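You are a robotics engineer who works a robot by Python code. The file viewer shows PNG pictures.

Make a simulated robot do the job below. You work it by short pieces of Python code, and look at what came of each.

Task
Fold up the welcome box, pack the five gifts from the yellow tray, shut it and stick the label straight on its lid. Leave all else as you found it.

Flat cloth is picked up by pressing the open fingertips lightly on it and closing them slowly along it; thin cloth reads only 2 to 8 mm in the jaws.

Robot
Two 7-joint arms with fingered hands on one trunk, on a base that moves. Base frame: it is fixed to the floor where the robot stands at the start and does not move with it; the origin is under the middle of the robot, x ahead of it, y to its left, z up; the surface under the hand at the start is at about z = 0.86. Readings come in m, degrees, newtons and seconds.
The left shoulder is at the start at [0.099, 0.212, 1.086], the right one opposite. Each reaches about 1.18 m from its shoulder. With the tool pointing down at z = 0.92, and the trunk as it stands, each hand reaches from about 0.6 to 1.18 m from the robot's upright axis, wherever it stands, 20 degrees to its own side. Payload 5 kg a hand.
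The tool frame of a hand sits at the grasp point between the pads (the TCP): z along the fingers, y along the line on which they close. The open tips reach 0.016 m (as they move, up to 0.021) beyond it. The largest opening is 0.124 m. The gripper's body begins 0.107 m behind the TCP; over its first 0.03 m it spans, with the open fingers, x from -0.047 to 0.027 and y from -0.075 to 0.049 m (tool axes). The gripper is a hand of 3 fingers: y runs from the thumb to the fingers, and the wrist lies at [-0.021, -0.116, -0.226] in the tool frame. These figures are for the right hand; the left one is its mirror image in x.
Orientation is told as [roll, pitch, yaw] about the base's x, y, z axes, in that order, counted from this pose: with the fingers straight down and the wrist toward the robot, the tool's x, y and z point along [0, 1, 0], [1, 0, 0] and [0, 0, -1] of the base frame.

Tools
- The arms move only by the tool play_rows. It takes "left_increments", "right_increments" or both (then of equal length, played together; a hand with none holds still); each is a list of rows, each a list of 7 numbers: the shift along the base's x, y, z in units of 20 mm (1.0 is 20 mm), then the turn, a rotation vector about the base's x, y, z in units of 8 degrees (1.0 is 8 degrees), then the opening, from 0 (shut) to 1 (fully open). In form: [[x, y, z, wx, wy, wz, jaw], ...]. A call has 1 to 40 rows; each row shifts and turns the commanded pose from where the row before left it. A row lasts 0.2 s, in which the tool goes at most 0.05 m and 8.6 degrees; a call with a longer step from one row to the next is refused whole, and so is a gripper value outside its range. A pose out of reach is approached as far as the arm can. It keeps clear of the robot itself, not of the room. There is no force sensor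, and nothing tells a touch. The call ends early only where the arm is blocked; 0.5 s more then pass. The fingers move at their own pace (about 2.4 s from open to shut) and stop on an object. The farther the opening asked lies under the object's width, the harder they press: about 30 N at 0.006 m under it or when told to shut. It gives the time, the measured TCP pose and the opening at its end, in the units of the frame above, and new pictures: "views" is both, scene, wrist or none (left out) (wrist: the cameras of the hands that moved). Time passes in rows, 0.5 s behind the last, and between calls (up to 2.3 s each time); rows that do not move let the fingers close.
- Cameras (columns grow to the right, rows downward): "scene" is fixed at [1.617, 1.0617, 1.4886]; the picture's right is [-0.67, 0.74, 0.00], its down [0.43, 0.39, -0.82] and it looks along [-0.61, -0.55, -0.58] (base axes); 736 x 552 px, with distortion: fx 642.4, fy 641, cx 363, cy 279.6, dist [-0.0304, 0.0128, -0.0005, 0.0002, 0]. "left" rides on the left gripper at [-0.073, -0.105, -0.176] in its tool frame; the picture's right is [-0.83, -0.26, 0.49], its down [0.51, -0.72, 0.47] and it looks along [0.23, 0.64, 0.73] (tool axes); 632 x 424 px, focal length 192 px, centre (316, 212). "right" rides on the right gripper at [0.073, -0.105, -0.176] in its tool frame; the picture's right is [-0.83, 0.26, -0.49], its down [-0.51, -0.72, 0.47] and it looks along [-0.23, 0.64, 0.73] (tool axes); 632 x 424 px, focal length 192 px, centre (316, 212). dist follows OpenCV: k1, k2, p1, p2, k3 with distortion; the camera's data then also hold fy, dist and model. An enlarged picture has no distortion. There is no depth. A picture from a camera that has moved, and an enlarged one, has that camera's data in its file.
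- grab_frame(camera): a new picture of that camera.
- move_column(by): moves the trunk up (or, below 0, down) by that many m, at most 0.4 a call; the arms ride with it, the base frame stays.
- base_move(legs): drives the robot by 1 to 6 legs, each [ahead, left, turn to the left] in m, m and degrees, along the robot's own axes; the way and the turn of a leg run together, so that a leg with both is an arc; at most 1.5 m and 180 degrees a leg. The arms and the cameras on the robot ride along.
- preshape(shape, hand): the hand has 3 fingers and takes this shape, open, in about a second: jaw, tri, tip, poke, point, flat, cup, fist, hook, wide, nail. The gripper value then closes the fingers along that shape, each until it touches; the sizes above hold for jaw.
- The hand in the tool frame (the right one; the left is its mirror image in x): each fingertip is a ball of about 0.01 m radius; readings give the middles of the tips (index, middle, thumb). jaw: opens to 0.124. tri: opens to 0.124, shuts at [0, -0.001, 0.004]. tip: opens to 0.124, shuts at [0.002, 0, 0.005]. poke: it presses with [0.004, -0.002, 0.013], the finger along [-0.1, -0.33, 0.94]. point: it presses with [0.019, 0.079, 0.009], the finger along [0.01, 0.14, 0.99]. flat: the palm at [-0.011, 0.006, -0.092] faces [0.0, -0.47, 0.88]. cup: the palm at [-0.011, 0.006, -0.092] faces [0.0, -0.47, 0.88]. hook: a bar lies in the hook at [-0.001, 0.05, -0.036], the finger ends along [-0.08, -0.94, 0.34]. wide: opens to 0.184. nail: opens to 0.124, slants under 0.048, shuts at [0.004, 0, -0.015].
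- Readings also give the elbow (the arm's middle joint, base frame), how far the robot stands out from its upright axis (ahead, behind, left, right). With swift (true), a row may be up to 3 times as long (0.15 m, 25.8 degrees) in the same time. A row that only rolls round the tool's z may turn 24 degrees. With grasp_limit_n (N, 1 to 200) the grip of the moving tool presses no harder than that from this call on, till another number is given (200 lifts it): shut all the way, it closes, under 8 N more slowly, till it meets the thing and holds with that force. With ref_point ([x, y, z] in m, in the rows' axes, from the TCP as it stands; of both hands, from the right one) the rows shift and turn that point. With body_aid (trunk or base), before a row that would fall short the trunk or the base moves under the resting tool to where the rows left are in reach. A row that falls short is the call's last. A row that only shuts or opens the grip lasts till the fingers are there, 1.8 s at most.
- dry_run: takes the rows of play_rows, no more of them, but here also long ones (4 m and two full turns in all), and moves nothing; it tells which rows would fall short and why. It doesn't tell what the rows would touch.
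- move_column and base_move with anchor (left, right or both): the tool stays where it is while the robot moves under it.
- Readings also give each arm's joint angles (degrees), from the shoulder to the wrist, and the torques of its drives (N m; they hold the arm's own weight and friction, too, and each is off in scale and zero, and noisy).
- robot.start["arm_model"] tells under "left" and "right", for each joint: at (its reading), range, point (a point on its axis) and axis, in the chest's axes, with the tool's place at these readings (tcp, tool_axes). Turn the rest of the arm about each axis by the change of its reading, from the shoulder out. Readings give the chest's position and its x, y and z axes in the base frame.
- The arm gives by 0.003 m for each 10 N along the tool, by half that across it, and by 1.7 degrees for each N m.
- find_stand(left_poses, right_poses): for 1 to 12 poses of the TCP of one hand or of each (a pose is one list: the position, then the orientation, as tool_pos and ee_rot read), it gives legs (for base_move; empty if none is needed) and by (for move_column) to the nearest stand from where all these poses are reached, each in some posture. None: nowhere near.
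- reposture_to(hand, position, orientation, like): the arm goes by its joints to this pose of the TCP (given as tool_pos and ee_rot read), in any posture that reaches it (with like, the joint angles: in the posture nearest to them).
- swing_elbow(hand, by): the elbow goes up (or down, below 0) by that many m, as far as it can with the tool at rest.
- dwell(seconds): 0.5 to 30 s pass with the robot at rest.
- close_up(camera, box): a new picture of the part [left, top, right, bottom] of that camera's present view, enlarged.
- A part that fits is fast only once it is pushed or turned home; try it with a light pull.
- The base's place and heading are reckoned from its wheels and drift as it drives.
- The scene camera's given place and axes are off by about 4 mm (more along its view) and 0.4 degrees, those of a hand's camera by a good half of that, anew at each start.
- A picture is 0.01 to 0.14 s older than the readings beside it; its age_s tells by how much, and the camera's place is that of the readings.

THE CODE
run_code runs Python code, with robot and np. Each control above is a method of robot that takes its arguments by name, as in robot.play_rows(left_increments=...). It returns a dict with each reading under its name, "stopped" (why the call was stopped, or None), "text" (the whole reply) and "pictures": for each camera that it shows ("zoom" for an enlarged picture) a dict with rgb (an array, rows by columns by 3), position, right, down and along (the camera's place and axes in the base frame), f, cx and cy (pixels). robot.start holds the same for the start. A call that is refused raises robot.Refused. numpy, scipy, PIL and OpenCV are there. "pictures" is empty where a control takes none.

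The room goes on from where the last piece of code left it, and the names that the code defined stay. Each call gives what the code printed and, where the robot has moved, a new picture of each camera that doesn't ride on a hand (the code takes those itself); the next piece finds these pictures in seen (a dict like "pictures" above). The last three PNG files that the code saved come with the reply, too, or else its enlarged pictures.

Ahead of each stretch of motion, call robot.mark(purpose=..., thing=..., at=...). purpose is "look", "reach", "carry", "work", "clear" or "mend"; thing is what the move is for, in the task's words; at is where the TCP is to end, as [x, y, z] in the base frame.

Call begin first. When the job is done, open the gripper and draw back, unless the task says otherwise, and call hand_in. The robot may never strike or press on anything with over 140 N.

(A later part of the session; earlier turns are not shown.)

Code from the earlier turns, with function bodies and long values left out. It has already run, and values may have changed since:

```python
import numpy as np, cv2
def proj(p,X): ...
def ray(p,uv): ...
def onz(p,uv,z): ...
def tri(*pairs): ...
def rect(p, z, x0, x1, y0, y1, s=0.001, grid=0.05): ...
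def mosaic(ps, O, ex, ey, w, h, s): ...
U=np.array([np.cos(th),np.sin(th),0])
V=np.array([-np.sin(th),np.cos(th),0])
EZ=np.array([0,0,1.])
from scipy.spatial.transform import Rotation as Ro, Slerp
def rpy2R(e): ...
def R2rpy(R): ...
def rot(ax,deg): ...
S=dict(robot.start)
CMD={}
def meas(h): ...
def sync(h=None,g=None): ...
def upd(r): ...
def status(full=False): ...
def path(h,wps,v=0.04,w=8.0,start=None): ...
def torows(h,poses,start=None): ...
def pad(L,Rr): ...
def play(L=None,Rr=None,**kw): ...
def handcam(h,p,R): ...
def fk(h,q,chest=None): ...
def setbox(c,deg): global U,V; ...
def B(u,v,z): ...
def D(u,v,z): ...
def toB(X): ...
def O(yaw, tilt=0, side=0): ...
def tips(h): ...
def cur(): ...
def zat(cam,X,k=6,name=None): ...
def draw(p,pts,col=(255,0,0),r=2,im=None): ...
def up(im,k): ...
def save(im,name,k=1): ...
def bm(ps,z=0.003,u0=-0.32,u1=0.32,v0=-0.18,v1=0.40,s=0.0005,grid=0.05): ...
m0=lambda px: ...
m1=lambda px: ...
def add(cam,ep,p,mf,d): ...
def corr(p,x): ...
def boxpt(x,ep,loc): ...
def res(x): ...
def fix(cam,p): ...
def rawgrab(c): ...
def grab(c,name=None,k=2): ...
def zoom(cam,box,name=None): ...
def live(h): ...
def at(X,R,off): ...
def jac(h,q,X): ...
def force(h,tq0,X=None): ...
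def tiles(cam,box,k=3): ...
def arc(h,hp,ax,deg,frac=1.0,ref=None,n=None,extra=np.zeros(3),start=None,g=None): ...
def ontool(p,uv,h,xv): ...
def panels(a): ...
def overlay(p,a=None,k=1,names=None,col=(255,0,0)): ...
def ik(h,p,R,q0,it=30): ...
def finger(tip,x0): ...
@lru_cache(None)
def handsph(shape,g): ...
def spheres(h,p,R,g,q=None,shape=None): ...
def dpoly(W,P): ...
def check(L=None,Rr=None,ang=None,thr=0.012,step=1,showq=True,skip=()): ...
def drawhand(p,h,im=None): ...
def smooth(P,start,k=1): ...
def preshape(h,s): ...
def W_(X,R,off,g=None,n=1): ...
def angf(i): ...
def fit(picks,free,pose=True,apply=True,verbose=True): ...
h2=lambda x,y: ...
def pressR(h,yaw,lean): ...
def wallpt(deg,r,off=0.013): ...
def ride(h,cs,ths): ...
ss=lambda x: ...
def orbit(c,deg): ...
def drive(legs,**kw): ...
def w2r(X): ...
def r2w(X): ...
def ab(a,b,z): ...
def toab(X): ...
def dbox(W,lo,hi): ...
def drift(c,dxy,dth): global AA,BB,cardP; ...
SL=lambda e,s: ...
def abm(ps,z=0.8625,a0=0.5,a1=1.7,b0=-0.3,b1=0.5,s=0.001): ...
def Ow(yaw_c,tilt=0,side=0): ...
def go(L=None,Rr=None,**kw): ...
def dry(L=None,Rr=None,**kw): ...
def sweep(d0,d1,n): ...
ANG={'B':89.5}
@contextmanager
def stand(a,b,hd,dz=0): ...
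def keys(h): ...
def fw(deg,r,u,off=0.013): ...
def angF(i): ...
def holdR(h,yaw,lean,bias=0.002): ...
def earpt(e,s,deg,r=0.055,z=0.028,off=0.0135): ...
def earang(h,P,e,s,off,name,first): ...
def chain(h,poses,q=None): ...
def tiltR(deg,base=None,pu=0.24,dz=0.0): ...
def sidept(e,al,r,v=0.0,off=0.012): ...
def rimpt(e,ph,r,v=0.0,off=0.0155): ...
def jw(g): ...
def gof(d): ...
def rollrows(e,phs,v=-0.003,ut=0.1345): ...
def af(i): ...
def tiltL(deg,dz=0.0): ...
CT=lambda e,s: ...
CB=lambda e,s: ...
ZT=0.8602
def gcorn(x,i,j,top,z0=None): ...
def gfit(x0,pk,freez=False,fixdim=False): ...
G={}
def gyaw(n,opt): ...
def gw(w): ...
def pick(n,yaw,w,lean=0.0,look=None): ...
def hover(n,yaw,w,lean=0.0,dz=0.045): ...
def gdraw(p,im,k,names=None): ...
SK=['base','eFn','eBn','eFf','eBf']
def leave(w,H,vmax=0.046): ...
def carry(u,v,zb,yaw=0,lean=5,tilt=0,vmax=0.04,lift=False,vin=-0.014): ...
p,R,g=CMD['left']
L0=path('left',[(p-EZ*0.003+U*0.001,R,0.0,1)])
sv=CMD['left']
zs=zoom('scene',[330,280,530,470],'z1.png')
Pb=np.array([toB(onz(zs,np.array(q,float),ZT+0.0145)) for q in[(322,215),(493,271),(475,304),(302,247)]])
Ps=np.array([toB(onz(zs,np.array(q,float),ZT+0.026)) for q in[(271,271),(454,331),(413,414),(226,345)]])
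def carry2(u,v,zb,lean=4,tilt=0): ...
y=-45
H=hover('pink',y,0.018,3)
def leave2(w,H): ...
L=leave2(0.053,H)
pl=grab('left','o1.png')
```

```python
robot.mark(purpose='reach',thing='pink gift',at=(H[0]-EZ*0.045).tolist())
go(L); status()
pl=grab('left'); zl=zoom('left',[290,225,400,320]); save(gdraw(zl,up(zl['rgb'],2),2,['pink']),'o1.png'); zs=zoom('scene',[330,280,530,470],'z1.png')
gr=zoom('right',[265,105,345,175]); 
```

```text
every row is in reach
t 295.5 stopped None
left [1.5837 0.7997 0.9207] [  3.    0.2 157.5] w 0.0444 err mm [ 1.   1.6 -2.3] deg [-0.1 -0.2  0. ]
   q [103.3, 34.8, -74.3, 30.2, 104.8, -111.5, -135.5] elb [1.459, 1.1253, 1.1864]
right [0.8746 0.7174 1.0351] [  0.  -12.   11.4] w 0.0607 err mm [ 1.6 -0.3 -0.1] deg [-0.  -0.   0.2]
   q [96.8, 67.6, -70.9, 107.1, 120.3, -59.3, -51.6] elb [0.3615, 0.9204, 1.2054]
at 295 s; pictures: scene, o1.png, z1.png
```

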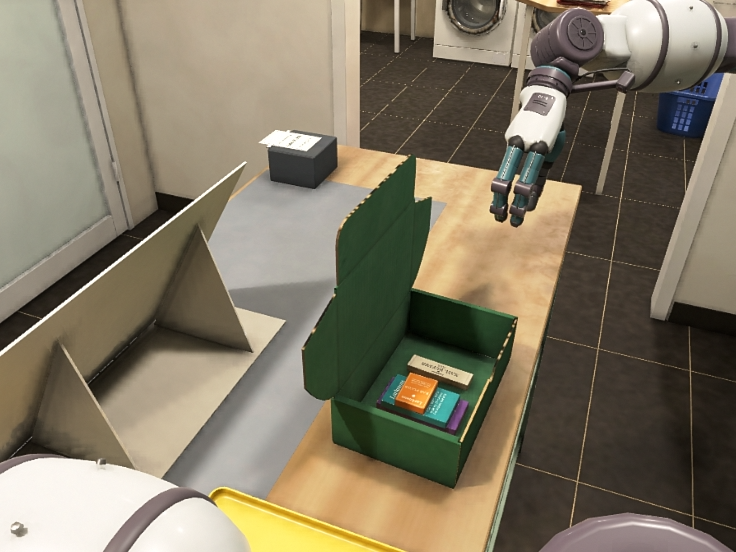

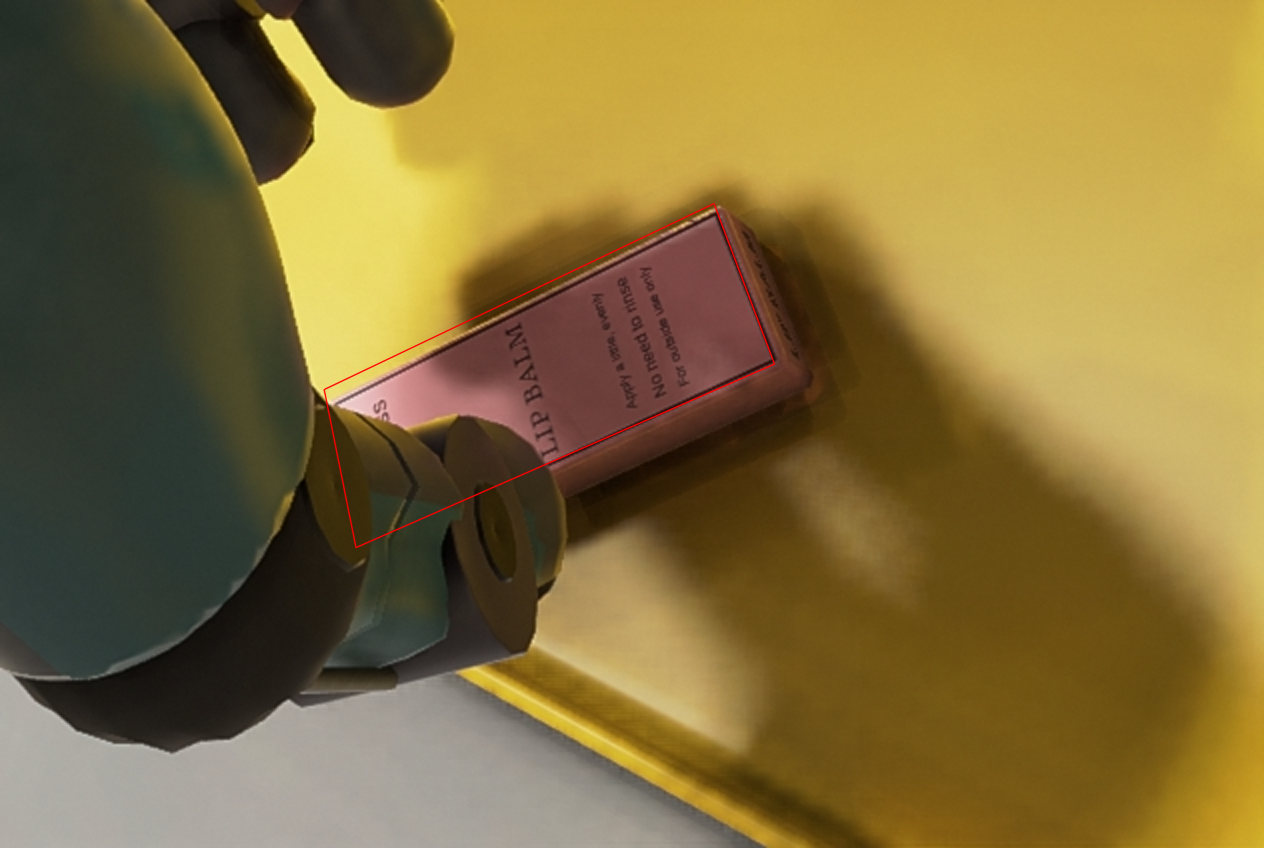

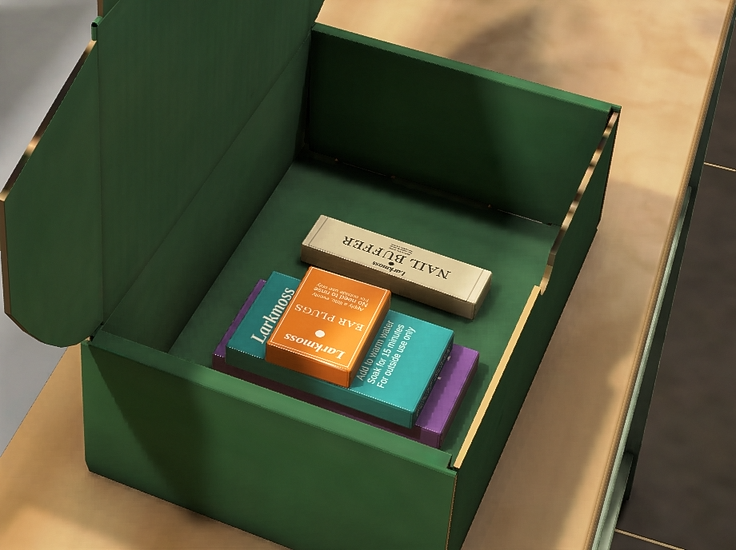

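```python
e=pick('pink',y,0.024,3)
L=carry2(0.0455,0.003,0.0145,lean=5,tilt=5)
check([[a,b,0.2] for a,b,c in L],None,thr=0.008,skip=SK); dry(L)
```

```text
every row is in reach
width 0.0224 tips z [0.0119 0.0135 0.0132] tcp err [ 0.4 -1.1  3.8]
('left', 'Rf') rows 20-21 min 2 mm at 20 idx1 ['idx1']
('left', 'If') rows 20-21 min 2 mm at 21 idx1 ['idx1']
left 22 q [ 91.  36. -76.  97.  93. -55. -42.] elbowB [-0.4416 -0.2633  0.2422]
every row is in reach
at 297 s; pictures: scene
```

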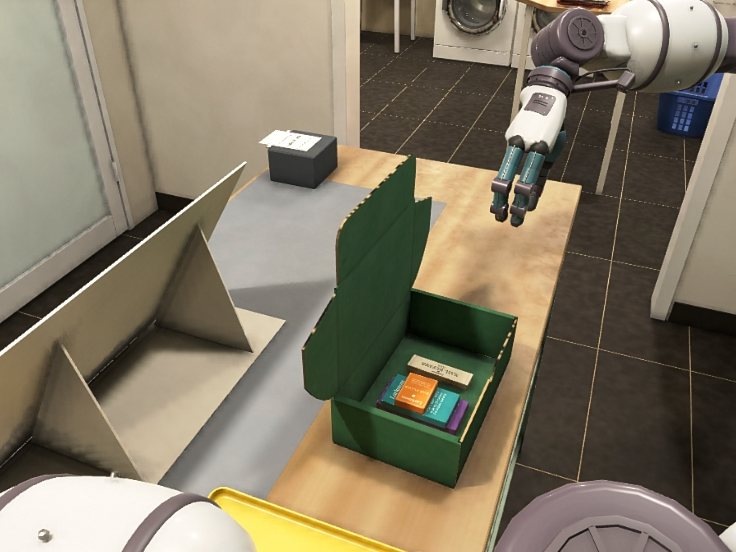

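```python
robot.mark(purpose='carry',thing='lip balm (gift)',at=L[-1][0].tolist())
go(L[:2]); w1=S['left_width']; print(w1)
zl=zoom('left',[290,205,400,320],'z2.png')
if w1>0.018:
    go(L[2:]); print(S['left_width'],toB(meas('left')[0]).round(4),toB(tips('left')).round(4))
    zl=zoom('left',[290,205,400,320],'z1.png')
```

```text
every row is in reach
0.022
every row is in reach
0.0231 [0.0438 0.0026 0.0314] [[ 0.0639 -0.0067  0.0279]
 [ 0.0637  0.0187  0.0301]
 [ 0.0232  0.0034  0.0269]]
at 303 s; pictures: scene, z2.png, z1.png
```

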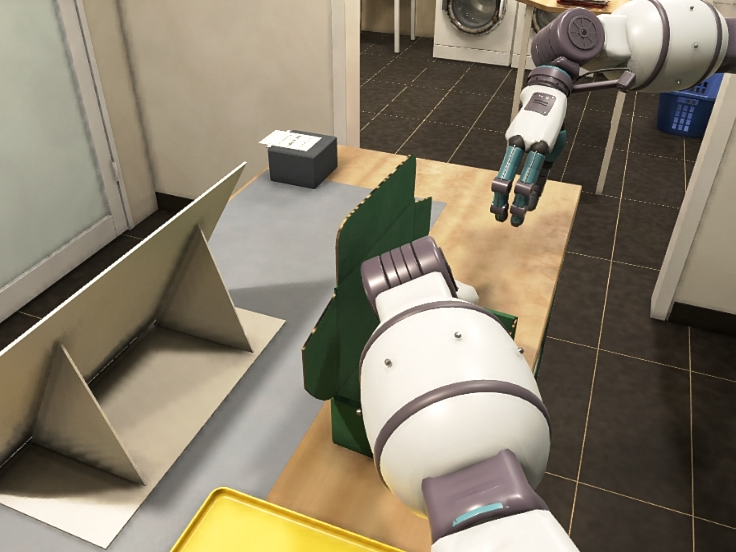

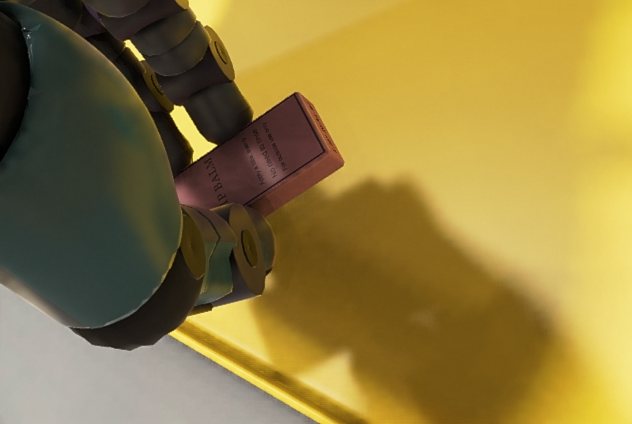

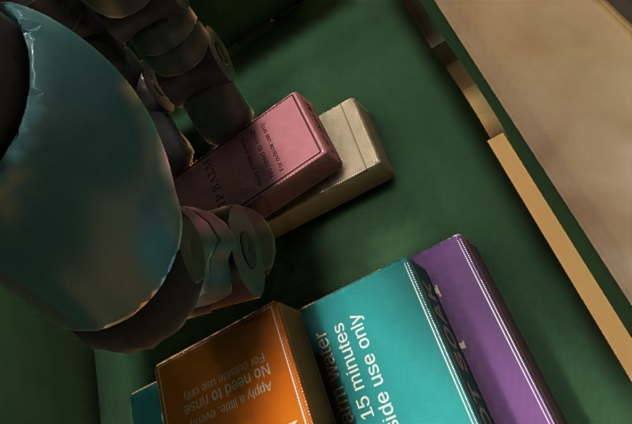

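```python
ANG.update(B=89,L=2,F=90,T=0,dn=0,df=0)
def lidpt(u,s,d,Lg):
    """point at s along the lid, d inward of its inner face; Lg = lean of the lid from upright"""
    t=np.radians(Lg); return B(u,0.0795-s*np.sin(t)-d*np.cos(t),0.0815+s*np.cos(t)-d*np.sin(t))
def tuckpt(u,r,off,Lg,T):
    t=np.radians(T); return lidpt(u,0.153+r*np.cos(t)+off*np.sin(t),r*np.sin(t)-off*np.cos(t),Lg)
p,R,g=CMD['left']; g1=gw(0.034)
L=path('left',[(p-EZ*0.001,R,g1,1),(p+EZ*0.025,R,g1,1)])
P=path('left',[(B(0.04,-0.008,0.115),R,g1),(B(0.015,-0.035,0.21),O(35,8,3),0.33),(B(-0.01,-0.01,0.32),O(72,17),0.36),(B(-0.02,0.052,0.335),O(90,22),0.38)],start=L[-1])
L+=smooth(P,L[-1])
Rr=path('right',[(CMD['right'][0],CMD['right'][1],0.42,7),(B(0.15,-0.036,0.135),O(180,3),0.4,3),(B(0.119,-0.035,0.11),O(180,0),0.38,2),(B(0.1175,-0.035,0.05),O(180,0),0.3,3)])
Rr=smooth(Rr,CMD['right'])
print(len(L),len(Rr)); check(L,Rr,thr=0.012,skip=SK); dry(L,Rr)
# the crease itself
seq=[(1,0,22),(10,3,24),(20,7,27),(21,18,30),(19,32,34),(16,47,40),(12,62,48),(8,76,56),(3,89,64),(-2,100,72)]
TK=path('left',[W_(tuckpt(-0.02,0.053,0.0013,a,b),O(90,c),[0,0,0.004],0.0) for a,b,c in seq],start=L[-1])
sv=CMD['right']; CMD['right']=Rr[-1]
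check(L+TK,None,ang=dict(ANG,L=20),thr=0.012,skip=SK+['T','L']); dry(L+TK); CMD['right']=sv
```

```text
17 15
('left', 'Sf') rows 0-0 min 7 mm at 0 idx1 ['idx1']
('left', 'Rf') rows 0-1 min -1 mm at 0 idx1 ['idx1', 'idx2']
('left', 'If') rows 0-1 min -1 mm at 0 idx1 ['idx1', 'idx2']
('left', 'T') rows 1-1 min 12 mm at 1 wrist ['wrist']
left 17 q [112.  38. -73. 120.  37. -90.  73.] elbowB [-0.4574 -0.2423  0.3879]
right 17 q [ 95.  49. -79. 105. 100. -59. -41.] elbowB [ 0.5768 -0.2931  0.291 ]
every row is in reach
('L-R', '') rows 0-7 min -30 mm at 4 idx2/palm ['idx1/palm', 'idx2/palm', 'idx3/palm', 'palm/mid1']
('left', 'dn') rows 0-1 min -16 mm at 0 wrist ['wrist']
('left', 'Sf') rows 0-0 min 7 mm at 0 idx1 ['idx1']
('left', 'Rf') rows 0-1 min -1 mm at 0 idx1 ['idx1', 'idx2']
('left', 'If') rows 0-1 min -1 mm at 0 idx1 ['idx1', 'idx2']
left 28 q [ 93.  41. -96. 126. -45. -88.  97.] elbowB [-0.475  -0.2856  0.2537]
every row is in reach
at 303 s; pictures: scene
```

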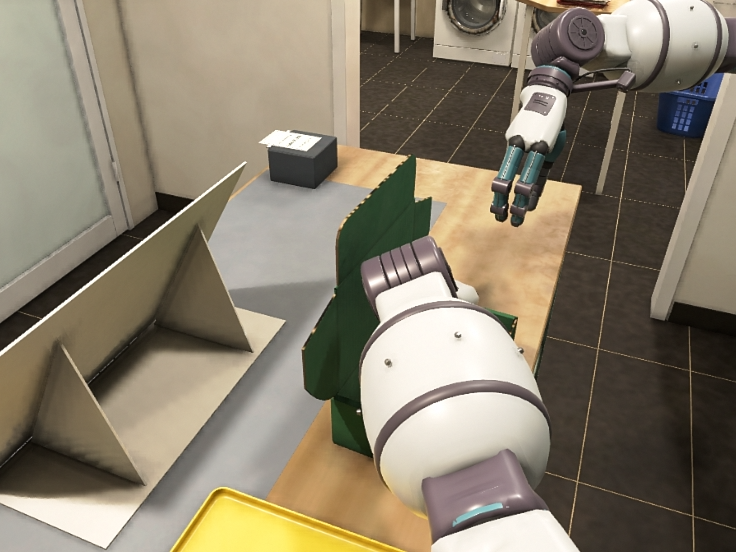

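```python
robot.mark(purpose='reach',thing='tuck flap of the lid',at=tuckpt(-0.02,0.053,0,1,0).tolist())
Rr=Rr+path('right',[(B(0.1175,-0.035,0.047),O(180,0),0.15,2)],start=Rr[-1])
go(L,Rr); status()
z1=zoom('scene',[280,130,560,500]); pr=grab('right'); pl=grab('left')
save(overlay(z1,k=2,names=['base','L','T','dn','df','Sn','Sf']),'o1.png'); save(overlay(pr,k=2,names=['base','L','T','dn','df','Sn','Sf']),'o2.png'); save(overlay(pl,k=2,names=['base','L','T','dn','df','Sn','Sf']),'o3.png')
```

```text
every row is in reach
t 307.9 stopped None
left [1.1652 0.7217 1.1961] [  0.1 -21.7 -70.9] w 0.047 err mm [2.3 0.3 0.9] deg [ 0.3  0.  -0.1]
   q [112.3, 38.6, -73.1, 120.6, 38.1, -89.6, 73.1] elb [1.4808, 1.1443, 1.2484]
right [1.003  0.758  0.9064] [-0.2  0.1 19.3] w 0.0181 err mm [-1.4 -0.3 -0.8] deg [-0.2  0.   0.1]
   q [96.8, 49.9, -81.4, 104.9, 100.5, -57.8, -41.5] elb [0.4859, 0.8471, 1.1593]
at 308 s; pictures: scene, o1.png, o2.png, o3.png
```

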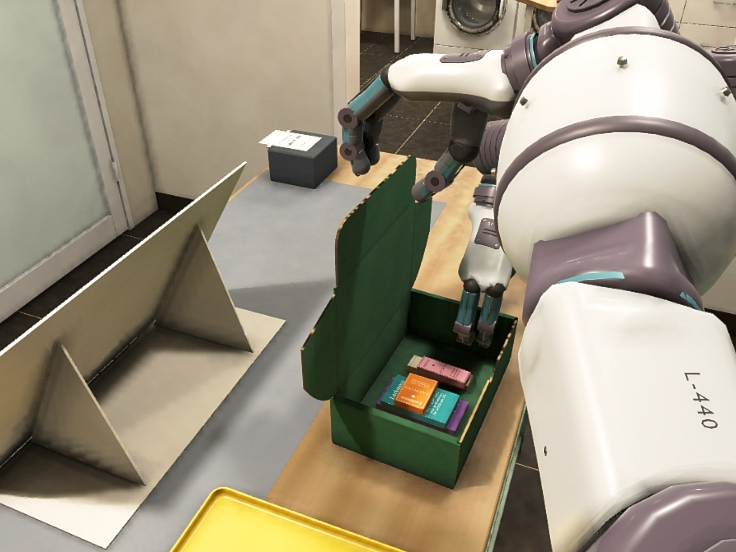

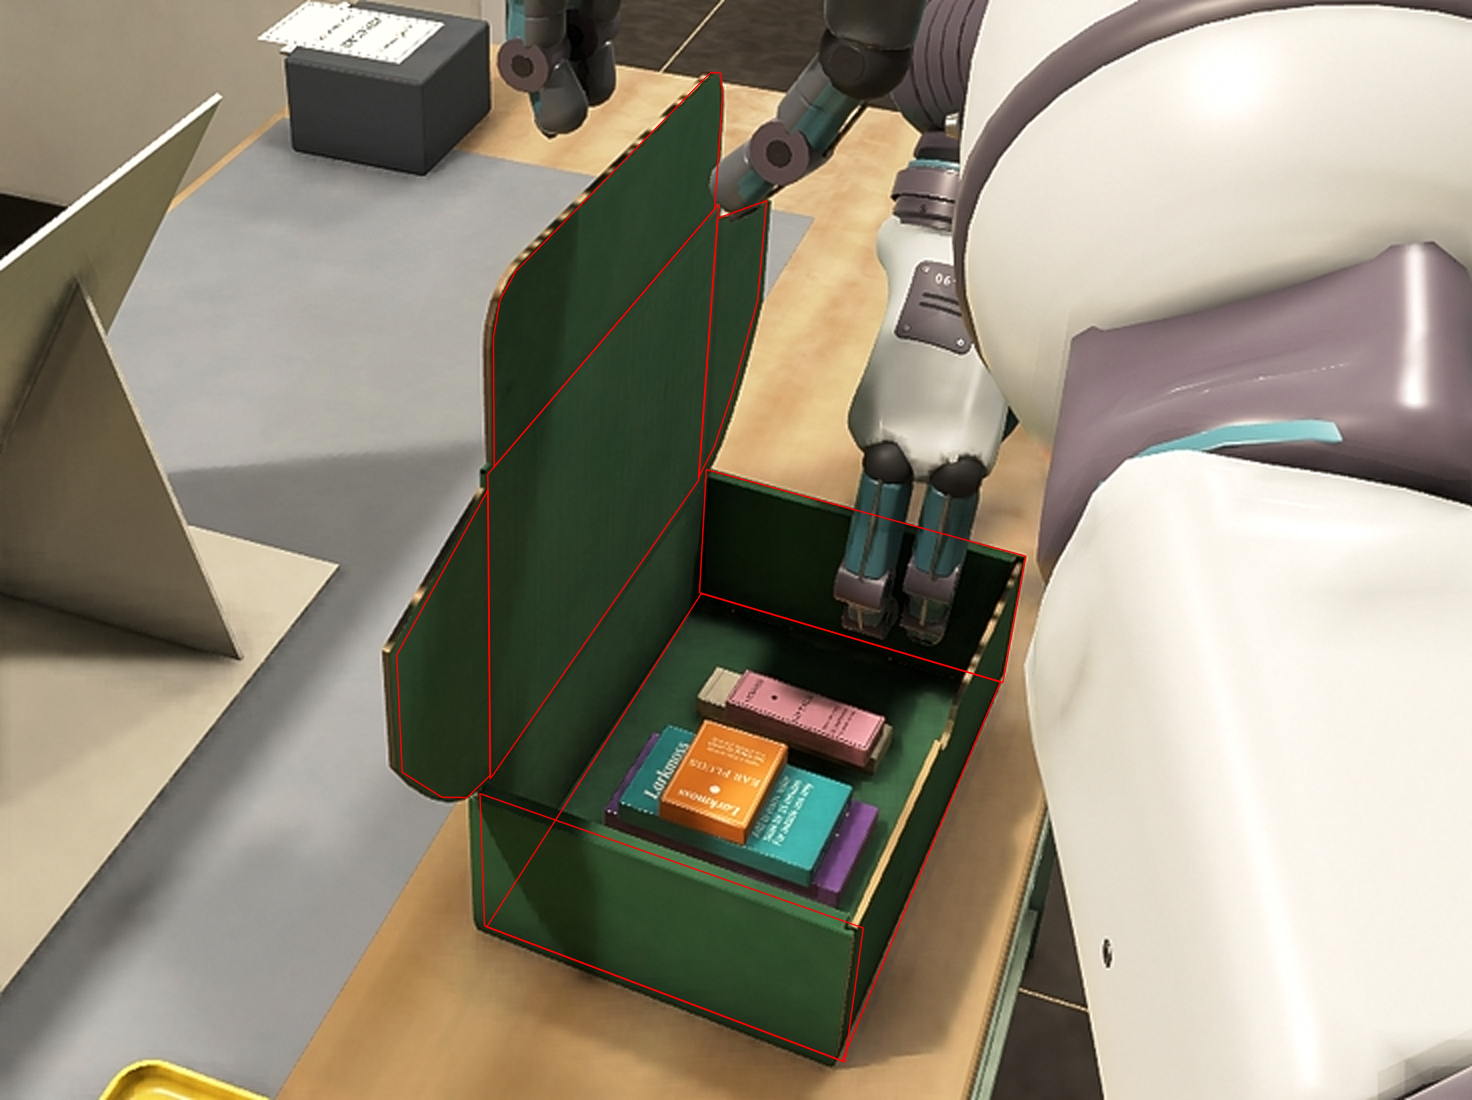

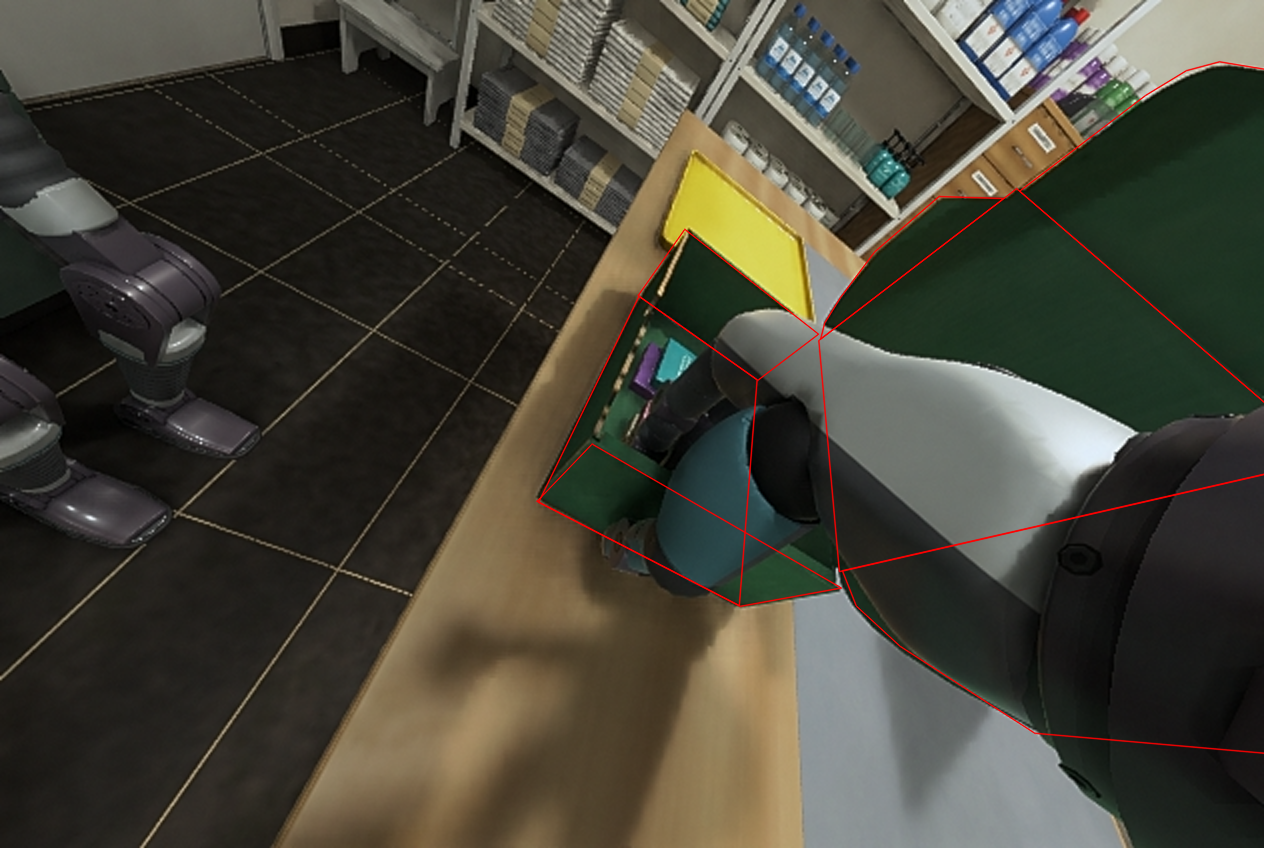

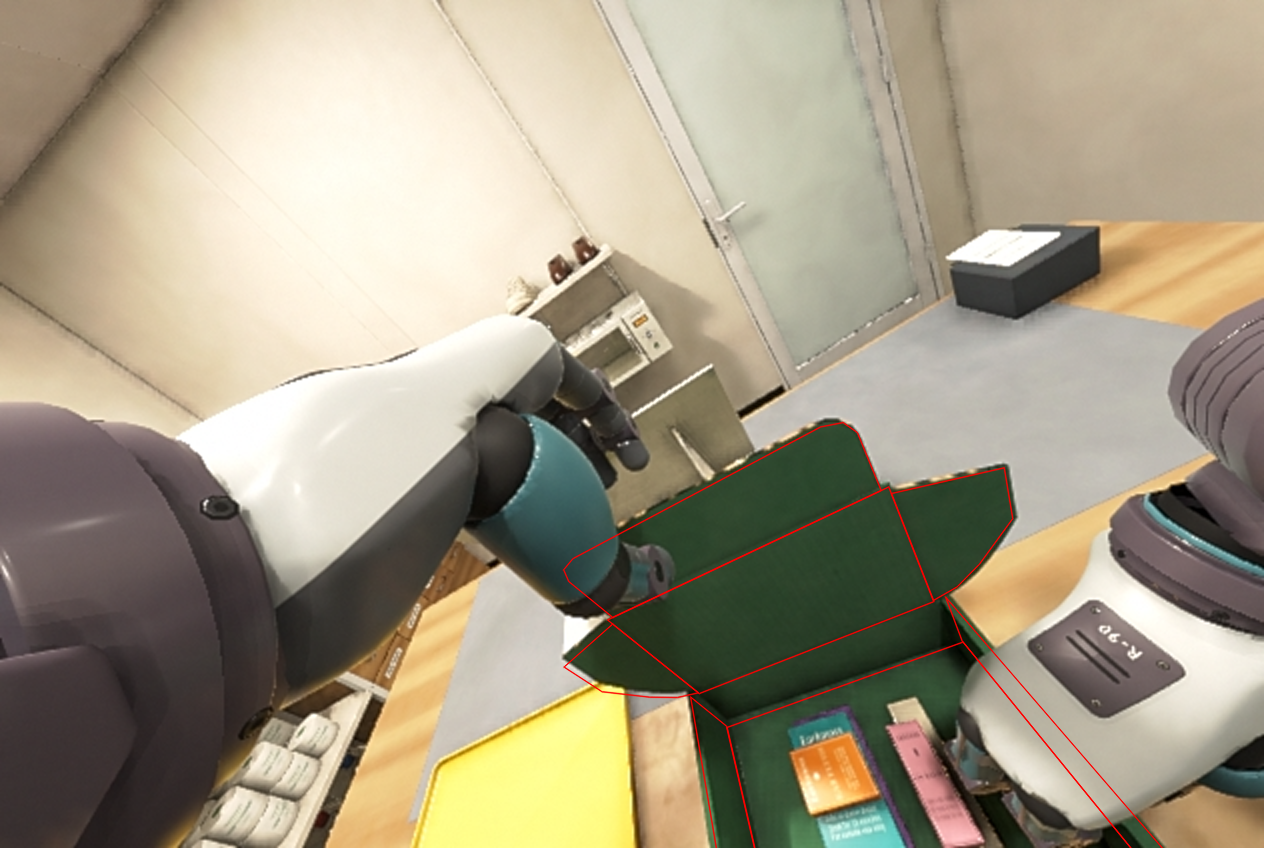

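```python
p,R,g=CMD['right']; Rr=path('right',[(p,R,0.0,2),(p-EZ*0.005,R,0.0,2)])
X0=tuckpt(-0.02,0.053,0.0013,1,0)
L=path('left',[W_(X0+EZ*0.032-V*0.004,O(90,22),[0,0,0.004],0.34,1),W_(X0,O(90,22),[0,0,0.004],0.18,2),(None,None,0.0,3)])
go(L,Rr,grasp_limit_n=22); status()
seq=[(10,3,24),(20,7,27),(21,18,30),(19,32,34),(16,47,40)]
TK=path('left',[W_(tuckpt(-0.02,0.053,0.0013,a,b),O(90,c),[0,0,0.004],0.0) for a,b,c in seq])
robot.mark(purpose='work',thing='tuck flap of the lid',at=tuckpt(-0.02,0.053,0,-2,100).tolist())
if S['left_width']<0.006:
    go(TK); status()
ANG.update(L=17,T=47)
z1=zoom('scene',[280,130,560,500]); pr=grab('right')
save(overlay(z1,k=2,names=['base','L','T','dn','df']),'o1.png'); save(overlay(pr,k=2,names=['base','L','T','dn','df']),'o2.png')
```

```text
every row is in reach
t 311.4 stopped None
left [1.173  0.6982 1.152 ] [  0.1 -21.7 -70.9] w 0.007 err mm [ 2.3 -0.9  0.6] deg [ 0.3  0.  -0.1]
   q [109.0, 38.2, -75.2, 117.9, 34.0, -85.7, 73.2] elb [1.479, 1.1428, 1.2254]
right [1.0037 0.7573 0.9043] [-0.2  0.  19.3] w 0.0072 err mm [-0.7 -1.   2.1] deg [-0.2 -0.1  0.1]
   q [96.5, 49.8, -81.4, 104.7, 100.3, -57.5, -41.7] elb [0.4881, 0.8504, 1.1567]
at 311 s; pictures: scene, o1.png, o2.png
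```

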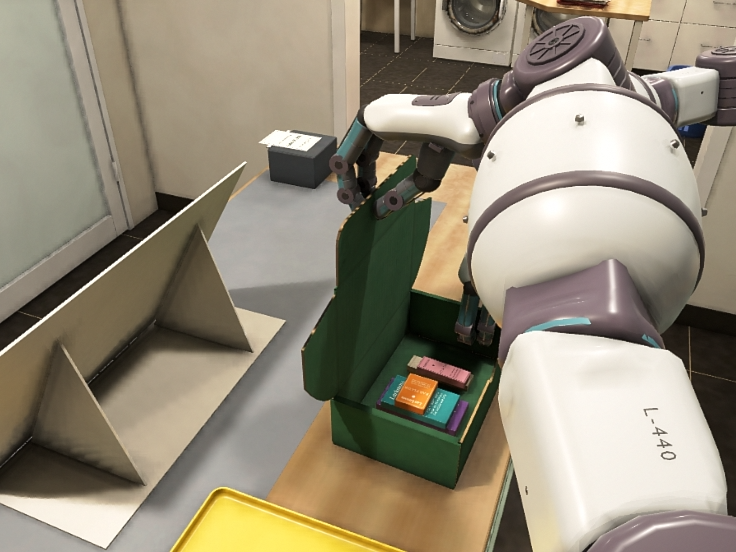

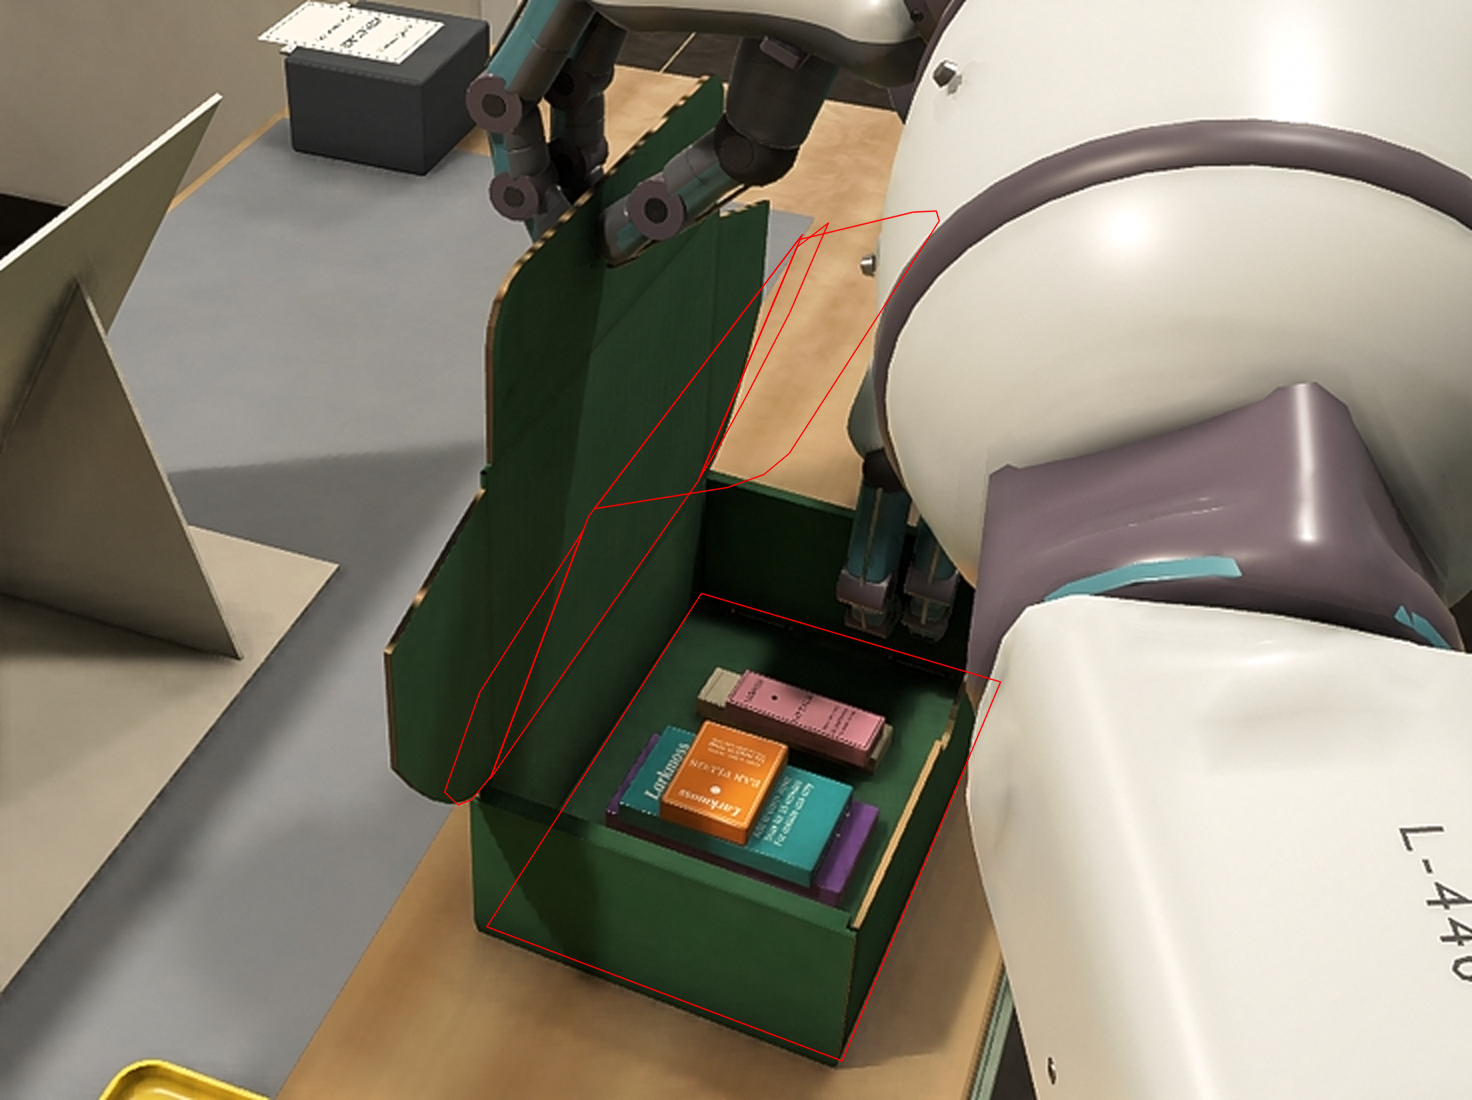

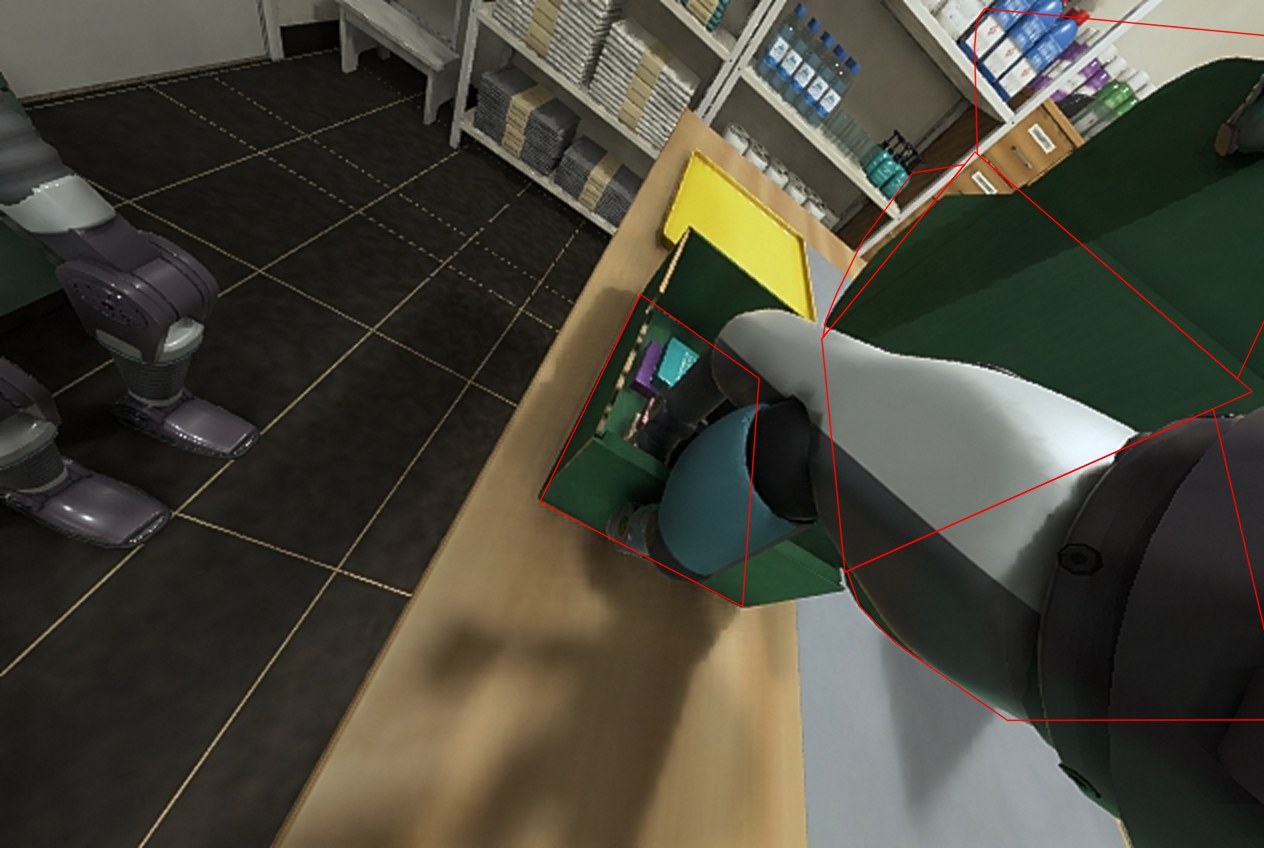

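```python
go(TK,grasp_limit_n=200); status()
z1=zoom('scene',[280,130,560,500]); pr=grab('right')
save(overlay(z1,k=2,names=['base','L','T','dn','df']),'o1.png'); save(overlay(pr,k=2,names=['base','L','T','dn','df']),'o2.png')
```

```text
every row is in reach
!!! far from aim left clock: 312.9
left_tool_pos: [1.1454, 0.7874, 1.1283]
left_ee_rot: [-0.4, -40.8, -70.6]
left_width: 0.0053
left_shape: jaw
left_fingertips: [[-0.009, 0.0078, 0.0032], [0.0155, 0.0092, 0.0032], [-0.0007, -0.0084, 0.001]]
left_joint angles: [103.1, 42.9, -83.1, 136.9, 5.0, -92.5, 85.2]
left_joint torques: [26.11, 3.65, 10.49, 2.79, 2.21, 0.4, -0.32]
left_elbow: [1.5006, 1.1812, 1.1855]
right_tool_pos: [1.0046, 0.7587, 0.9033]
right_ee_rot: [-0.5, -0.2, 19.3]
right_width: 0.0067
right_shape: jaw
right_fingertips: [[0.0078, 0.0135, 0.0032], [-0.0162, 0.0133, 0.0057], [-0.0017, -0.0112, 0.0034]]
right_joint angles: [96.4, 49.7, -81.4, 104.6, 100.3, -57.5, -41.9]
right_joint torques: [21.1, 8.83, 19.3, 3.25, 0.93, -0.64, 0.26]
right_elbow: [0.4834, 0.8477, 1.158]
left joints allow a turn about the tool's z of: [310.0, -30.0]
trunk travel left (down, up): [-0.454, 0.109]
robot x, y, heading: [0.8664, 1.4089, -68.6]
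stands out: [0.736, 0.26, 0.591, 0.638]
chest position: [0.8827, 1.3631, 1.2695]
chest axes: [[0.3206, -0.846, -0.426], [0.935, 0.3546, -0.0004], [0.1514, -0.3982, 0.9047]]
t 312.9 stopped None
left [1.1454 0.7874 1.1283] [ -0.4 -40.8 -70.6] w 0.0053 err mm [ 3.5  5.6 11.2] deg [-0.9  0.  -0.1]
   q [103.1, 42.9, -83.1, 136.9, 5.0, -92.5, 85.2] elb [1.5006, 1.1812, 1.1855]
right [1.0046 0.7587 0.9033] [-0.5 -0.2 19.3] w 0.0067 err mm [0.2 0.4 1.1] deg [-0.4 -0.4  0.1]
   q [96.4, 49.7, -81.4, 104.6, 100.3, -57.5, -41.9] elb [0.4834, 0.8477, 1.158]
at 313 s; pictures: scene, o1.png, o2.png
```

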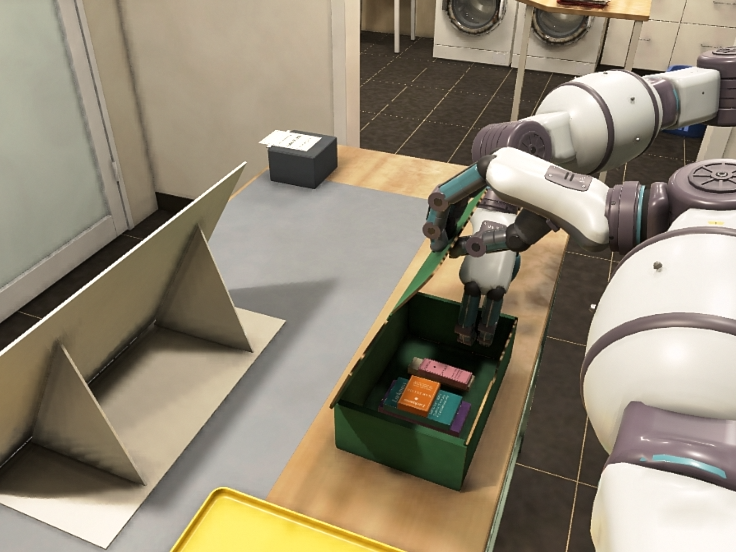

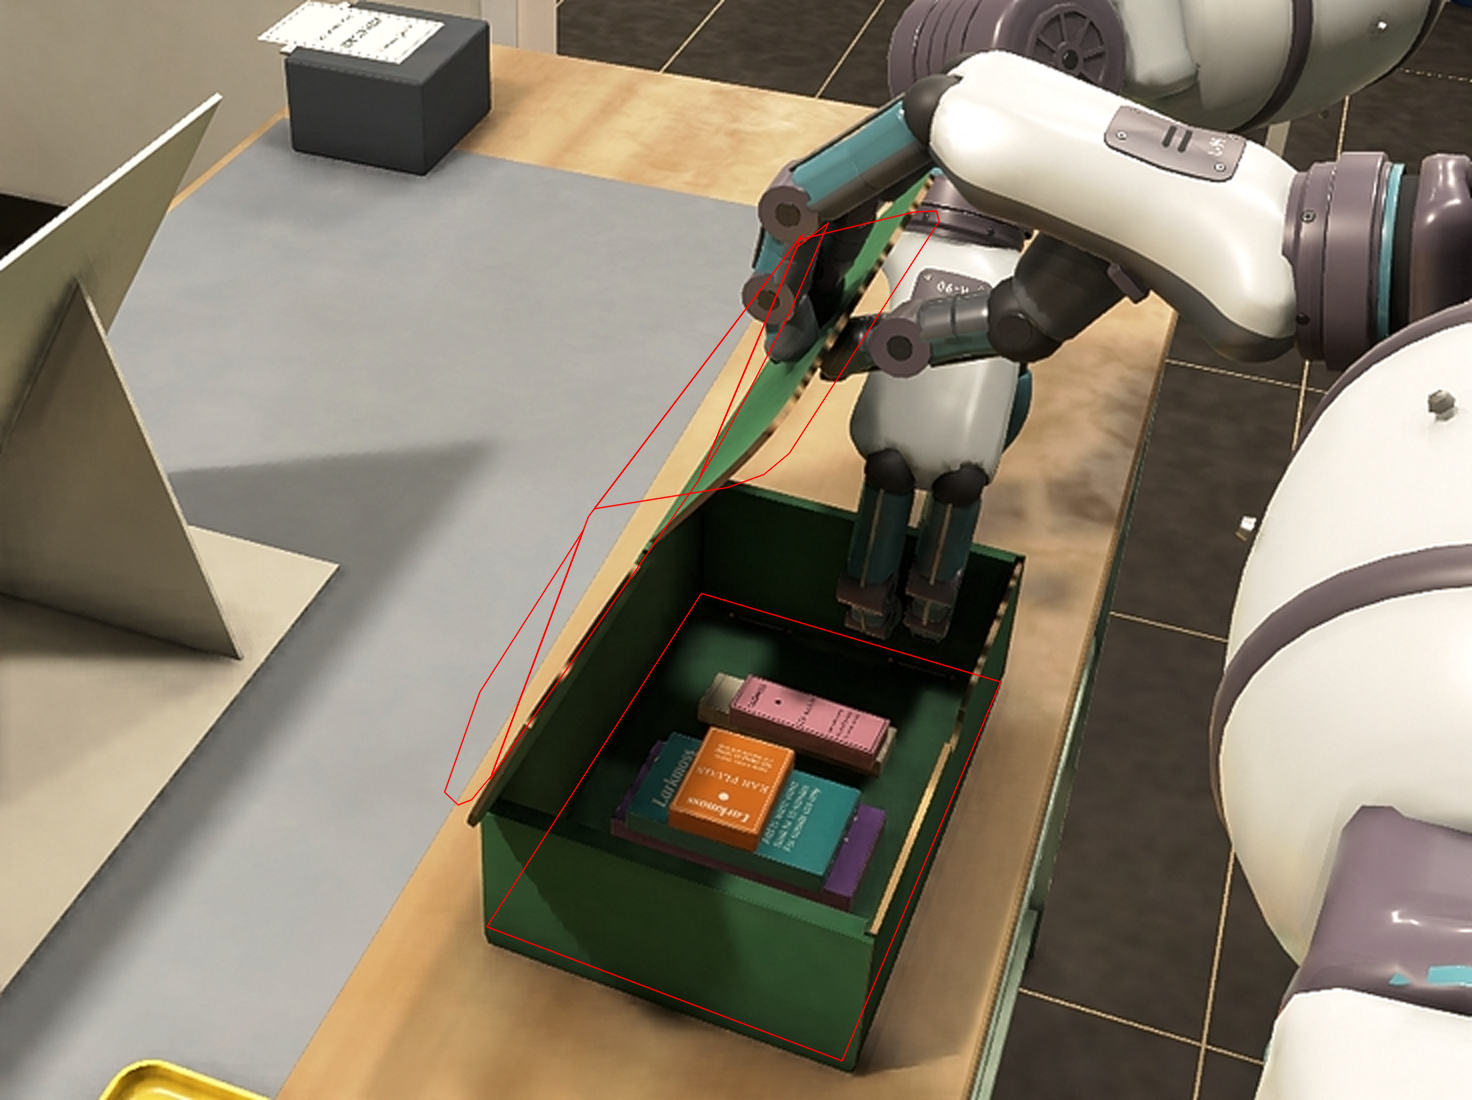

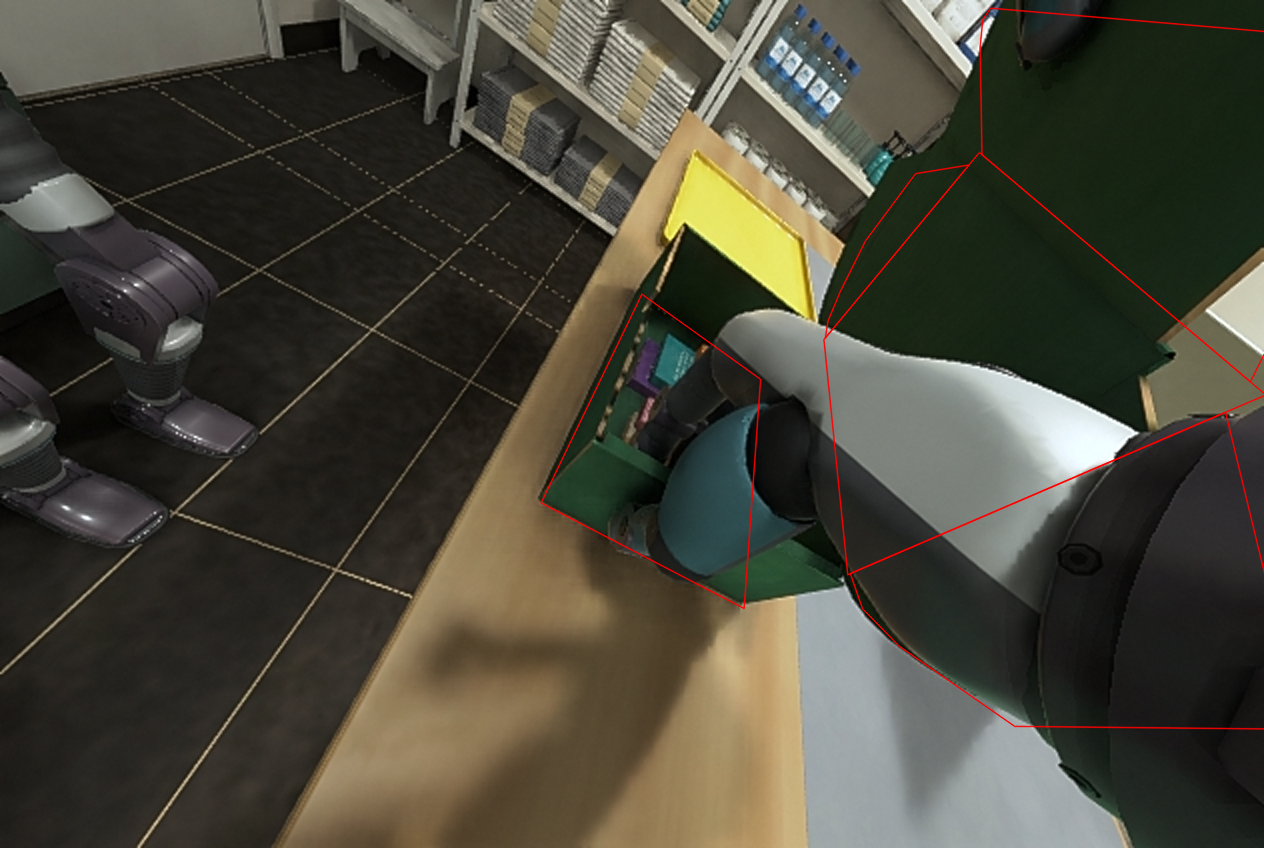

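```python
z2=zoom('scene',[340,180,490,340]); save(z2['rgb'],'z1.png',2)
picks=[(z1,CB(-1,1),0,h2(487,941)),(z1,CB(-1,-1),0,h2(851,1074)),(z1,CT(-1,-1),0,h2(875,938)),(z1,CT(1,-1),0,h2(1024,557)),(pr,CB(1,-1),0,h2(539,499)),(pr,'L',2,h2(1176,352)),(z1,'L',3,h2(650,547)),(z1,'T',6,h2(765,432)),(z1,'T',3,h2(925,180))]
ANG.update(L=27,T=6); fit(picks,['L','T'])
print(toB(tips('left')).round(4), toB(tuckpt(-0.02,0.053,0.0013,ANG['L']-1,ANG['T'])).round(4))
save(overlay(z2,k=2,names=['L','T','dn','df']),'o1.png')
```

```text
dxy,dth [2.9 3.7 1.1] {'L': 24.4, 'T': 10.3} res mm [-0.3  1.6  0.3  1.4 -1.1 -0.1  0.9 -1.4 -0.7  1.6 -0.1  1.5 -2.3  3.  -0.1  0.7  2.3 -3.3]
[[-0.0124 -0.0053  0.2708]
 [-0.0369 -0.0038  0.2716]
 [-0.0209 -0.0189  0.2619]] [-0.02   -0.0096  0.2667]
at 313 s; pictures: z1.png, o1.png
```

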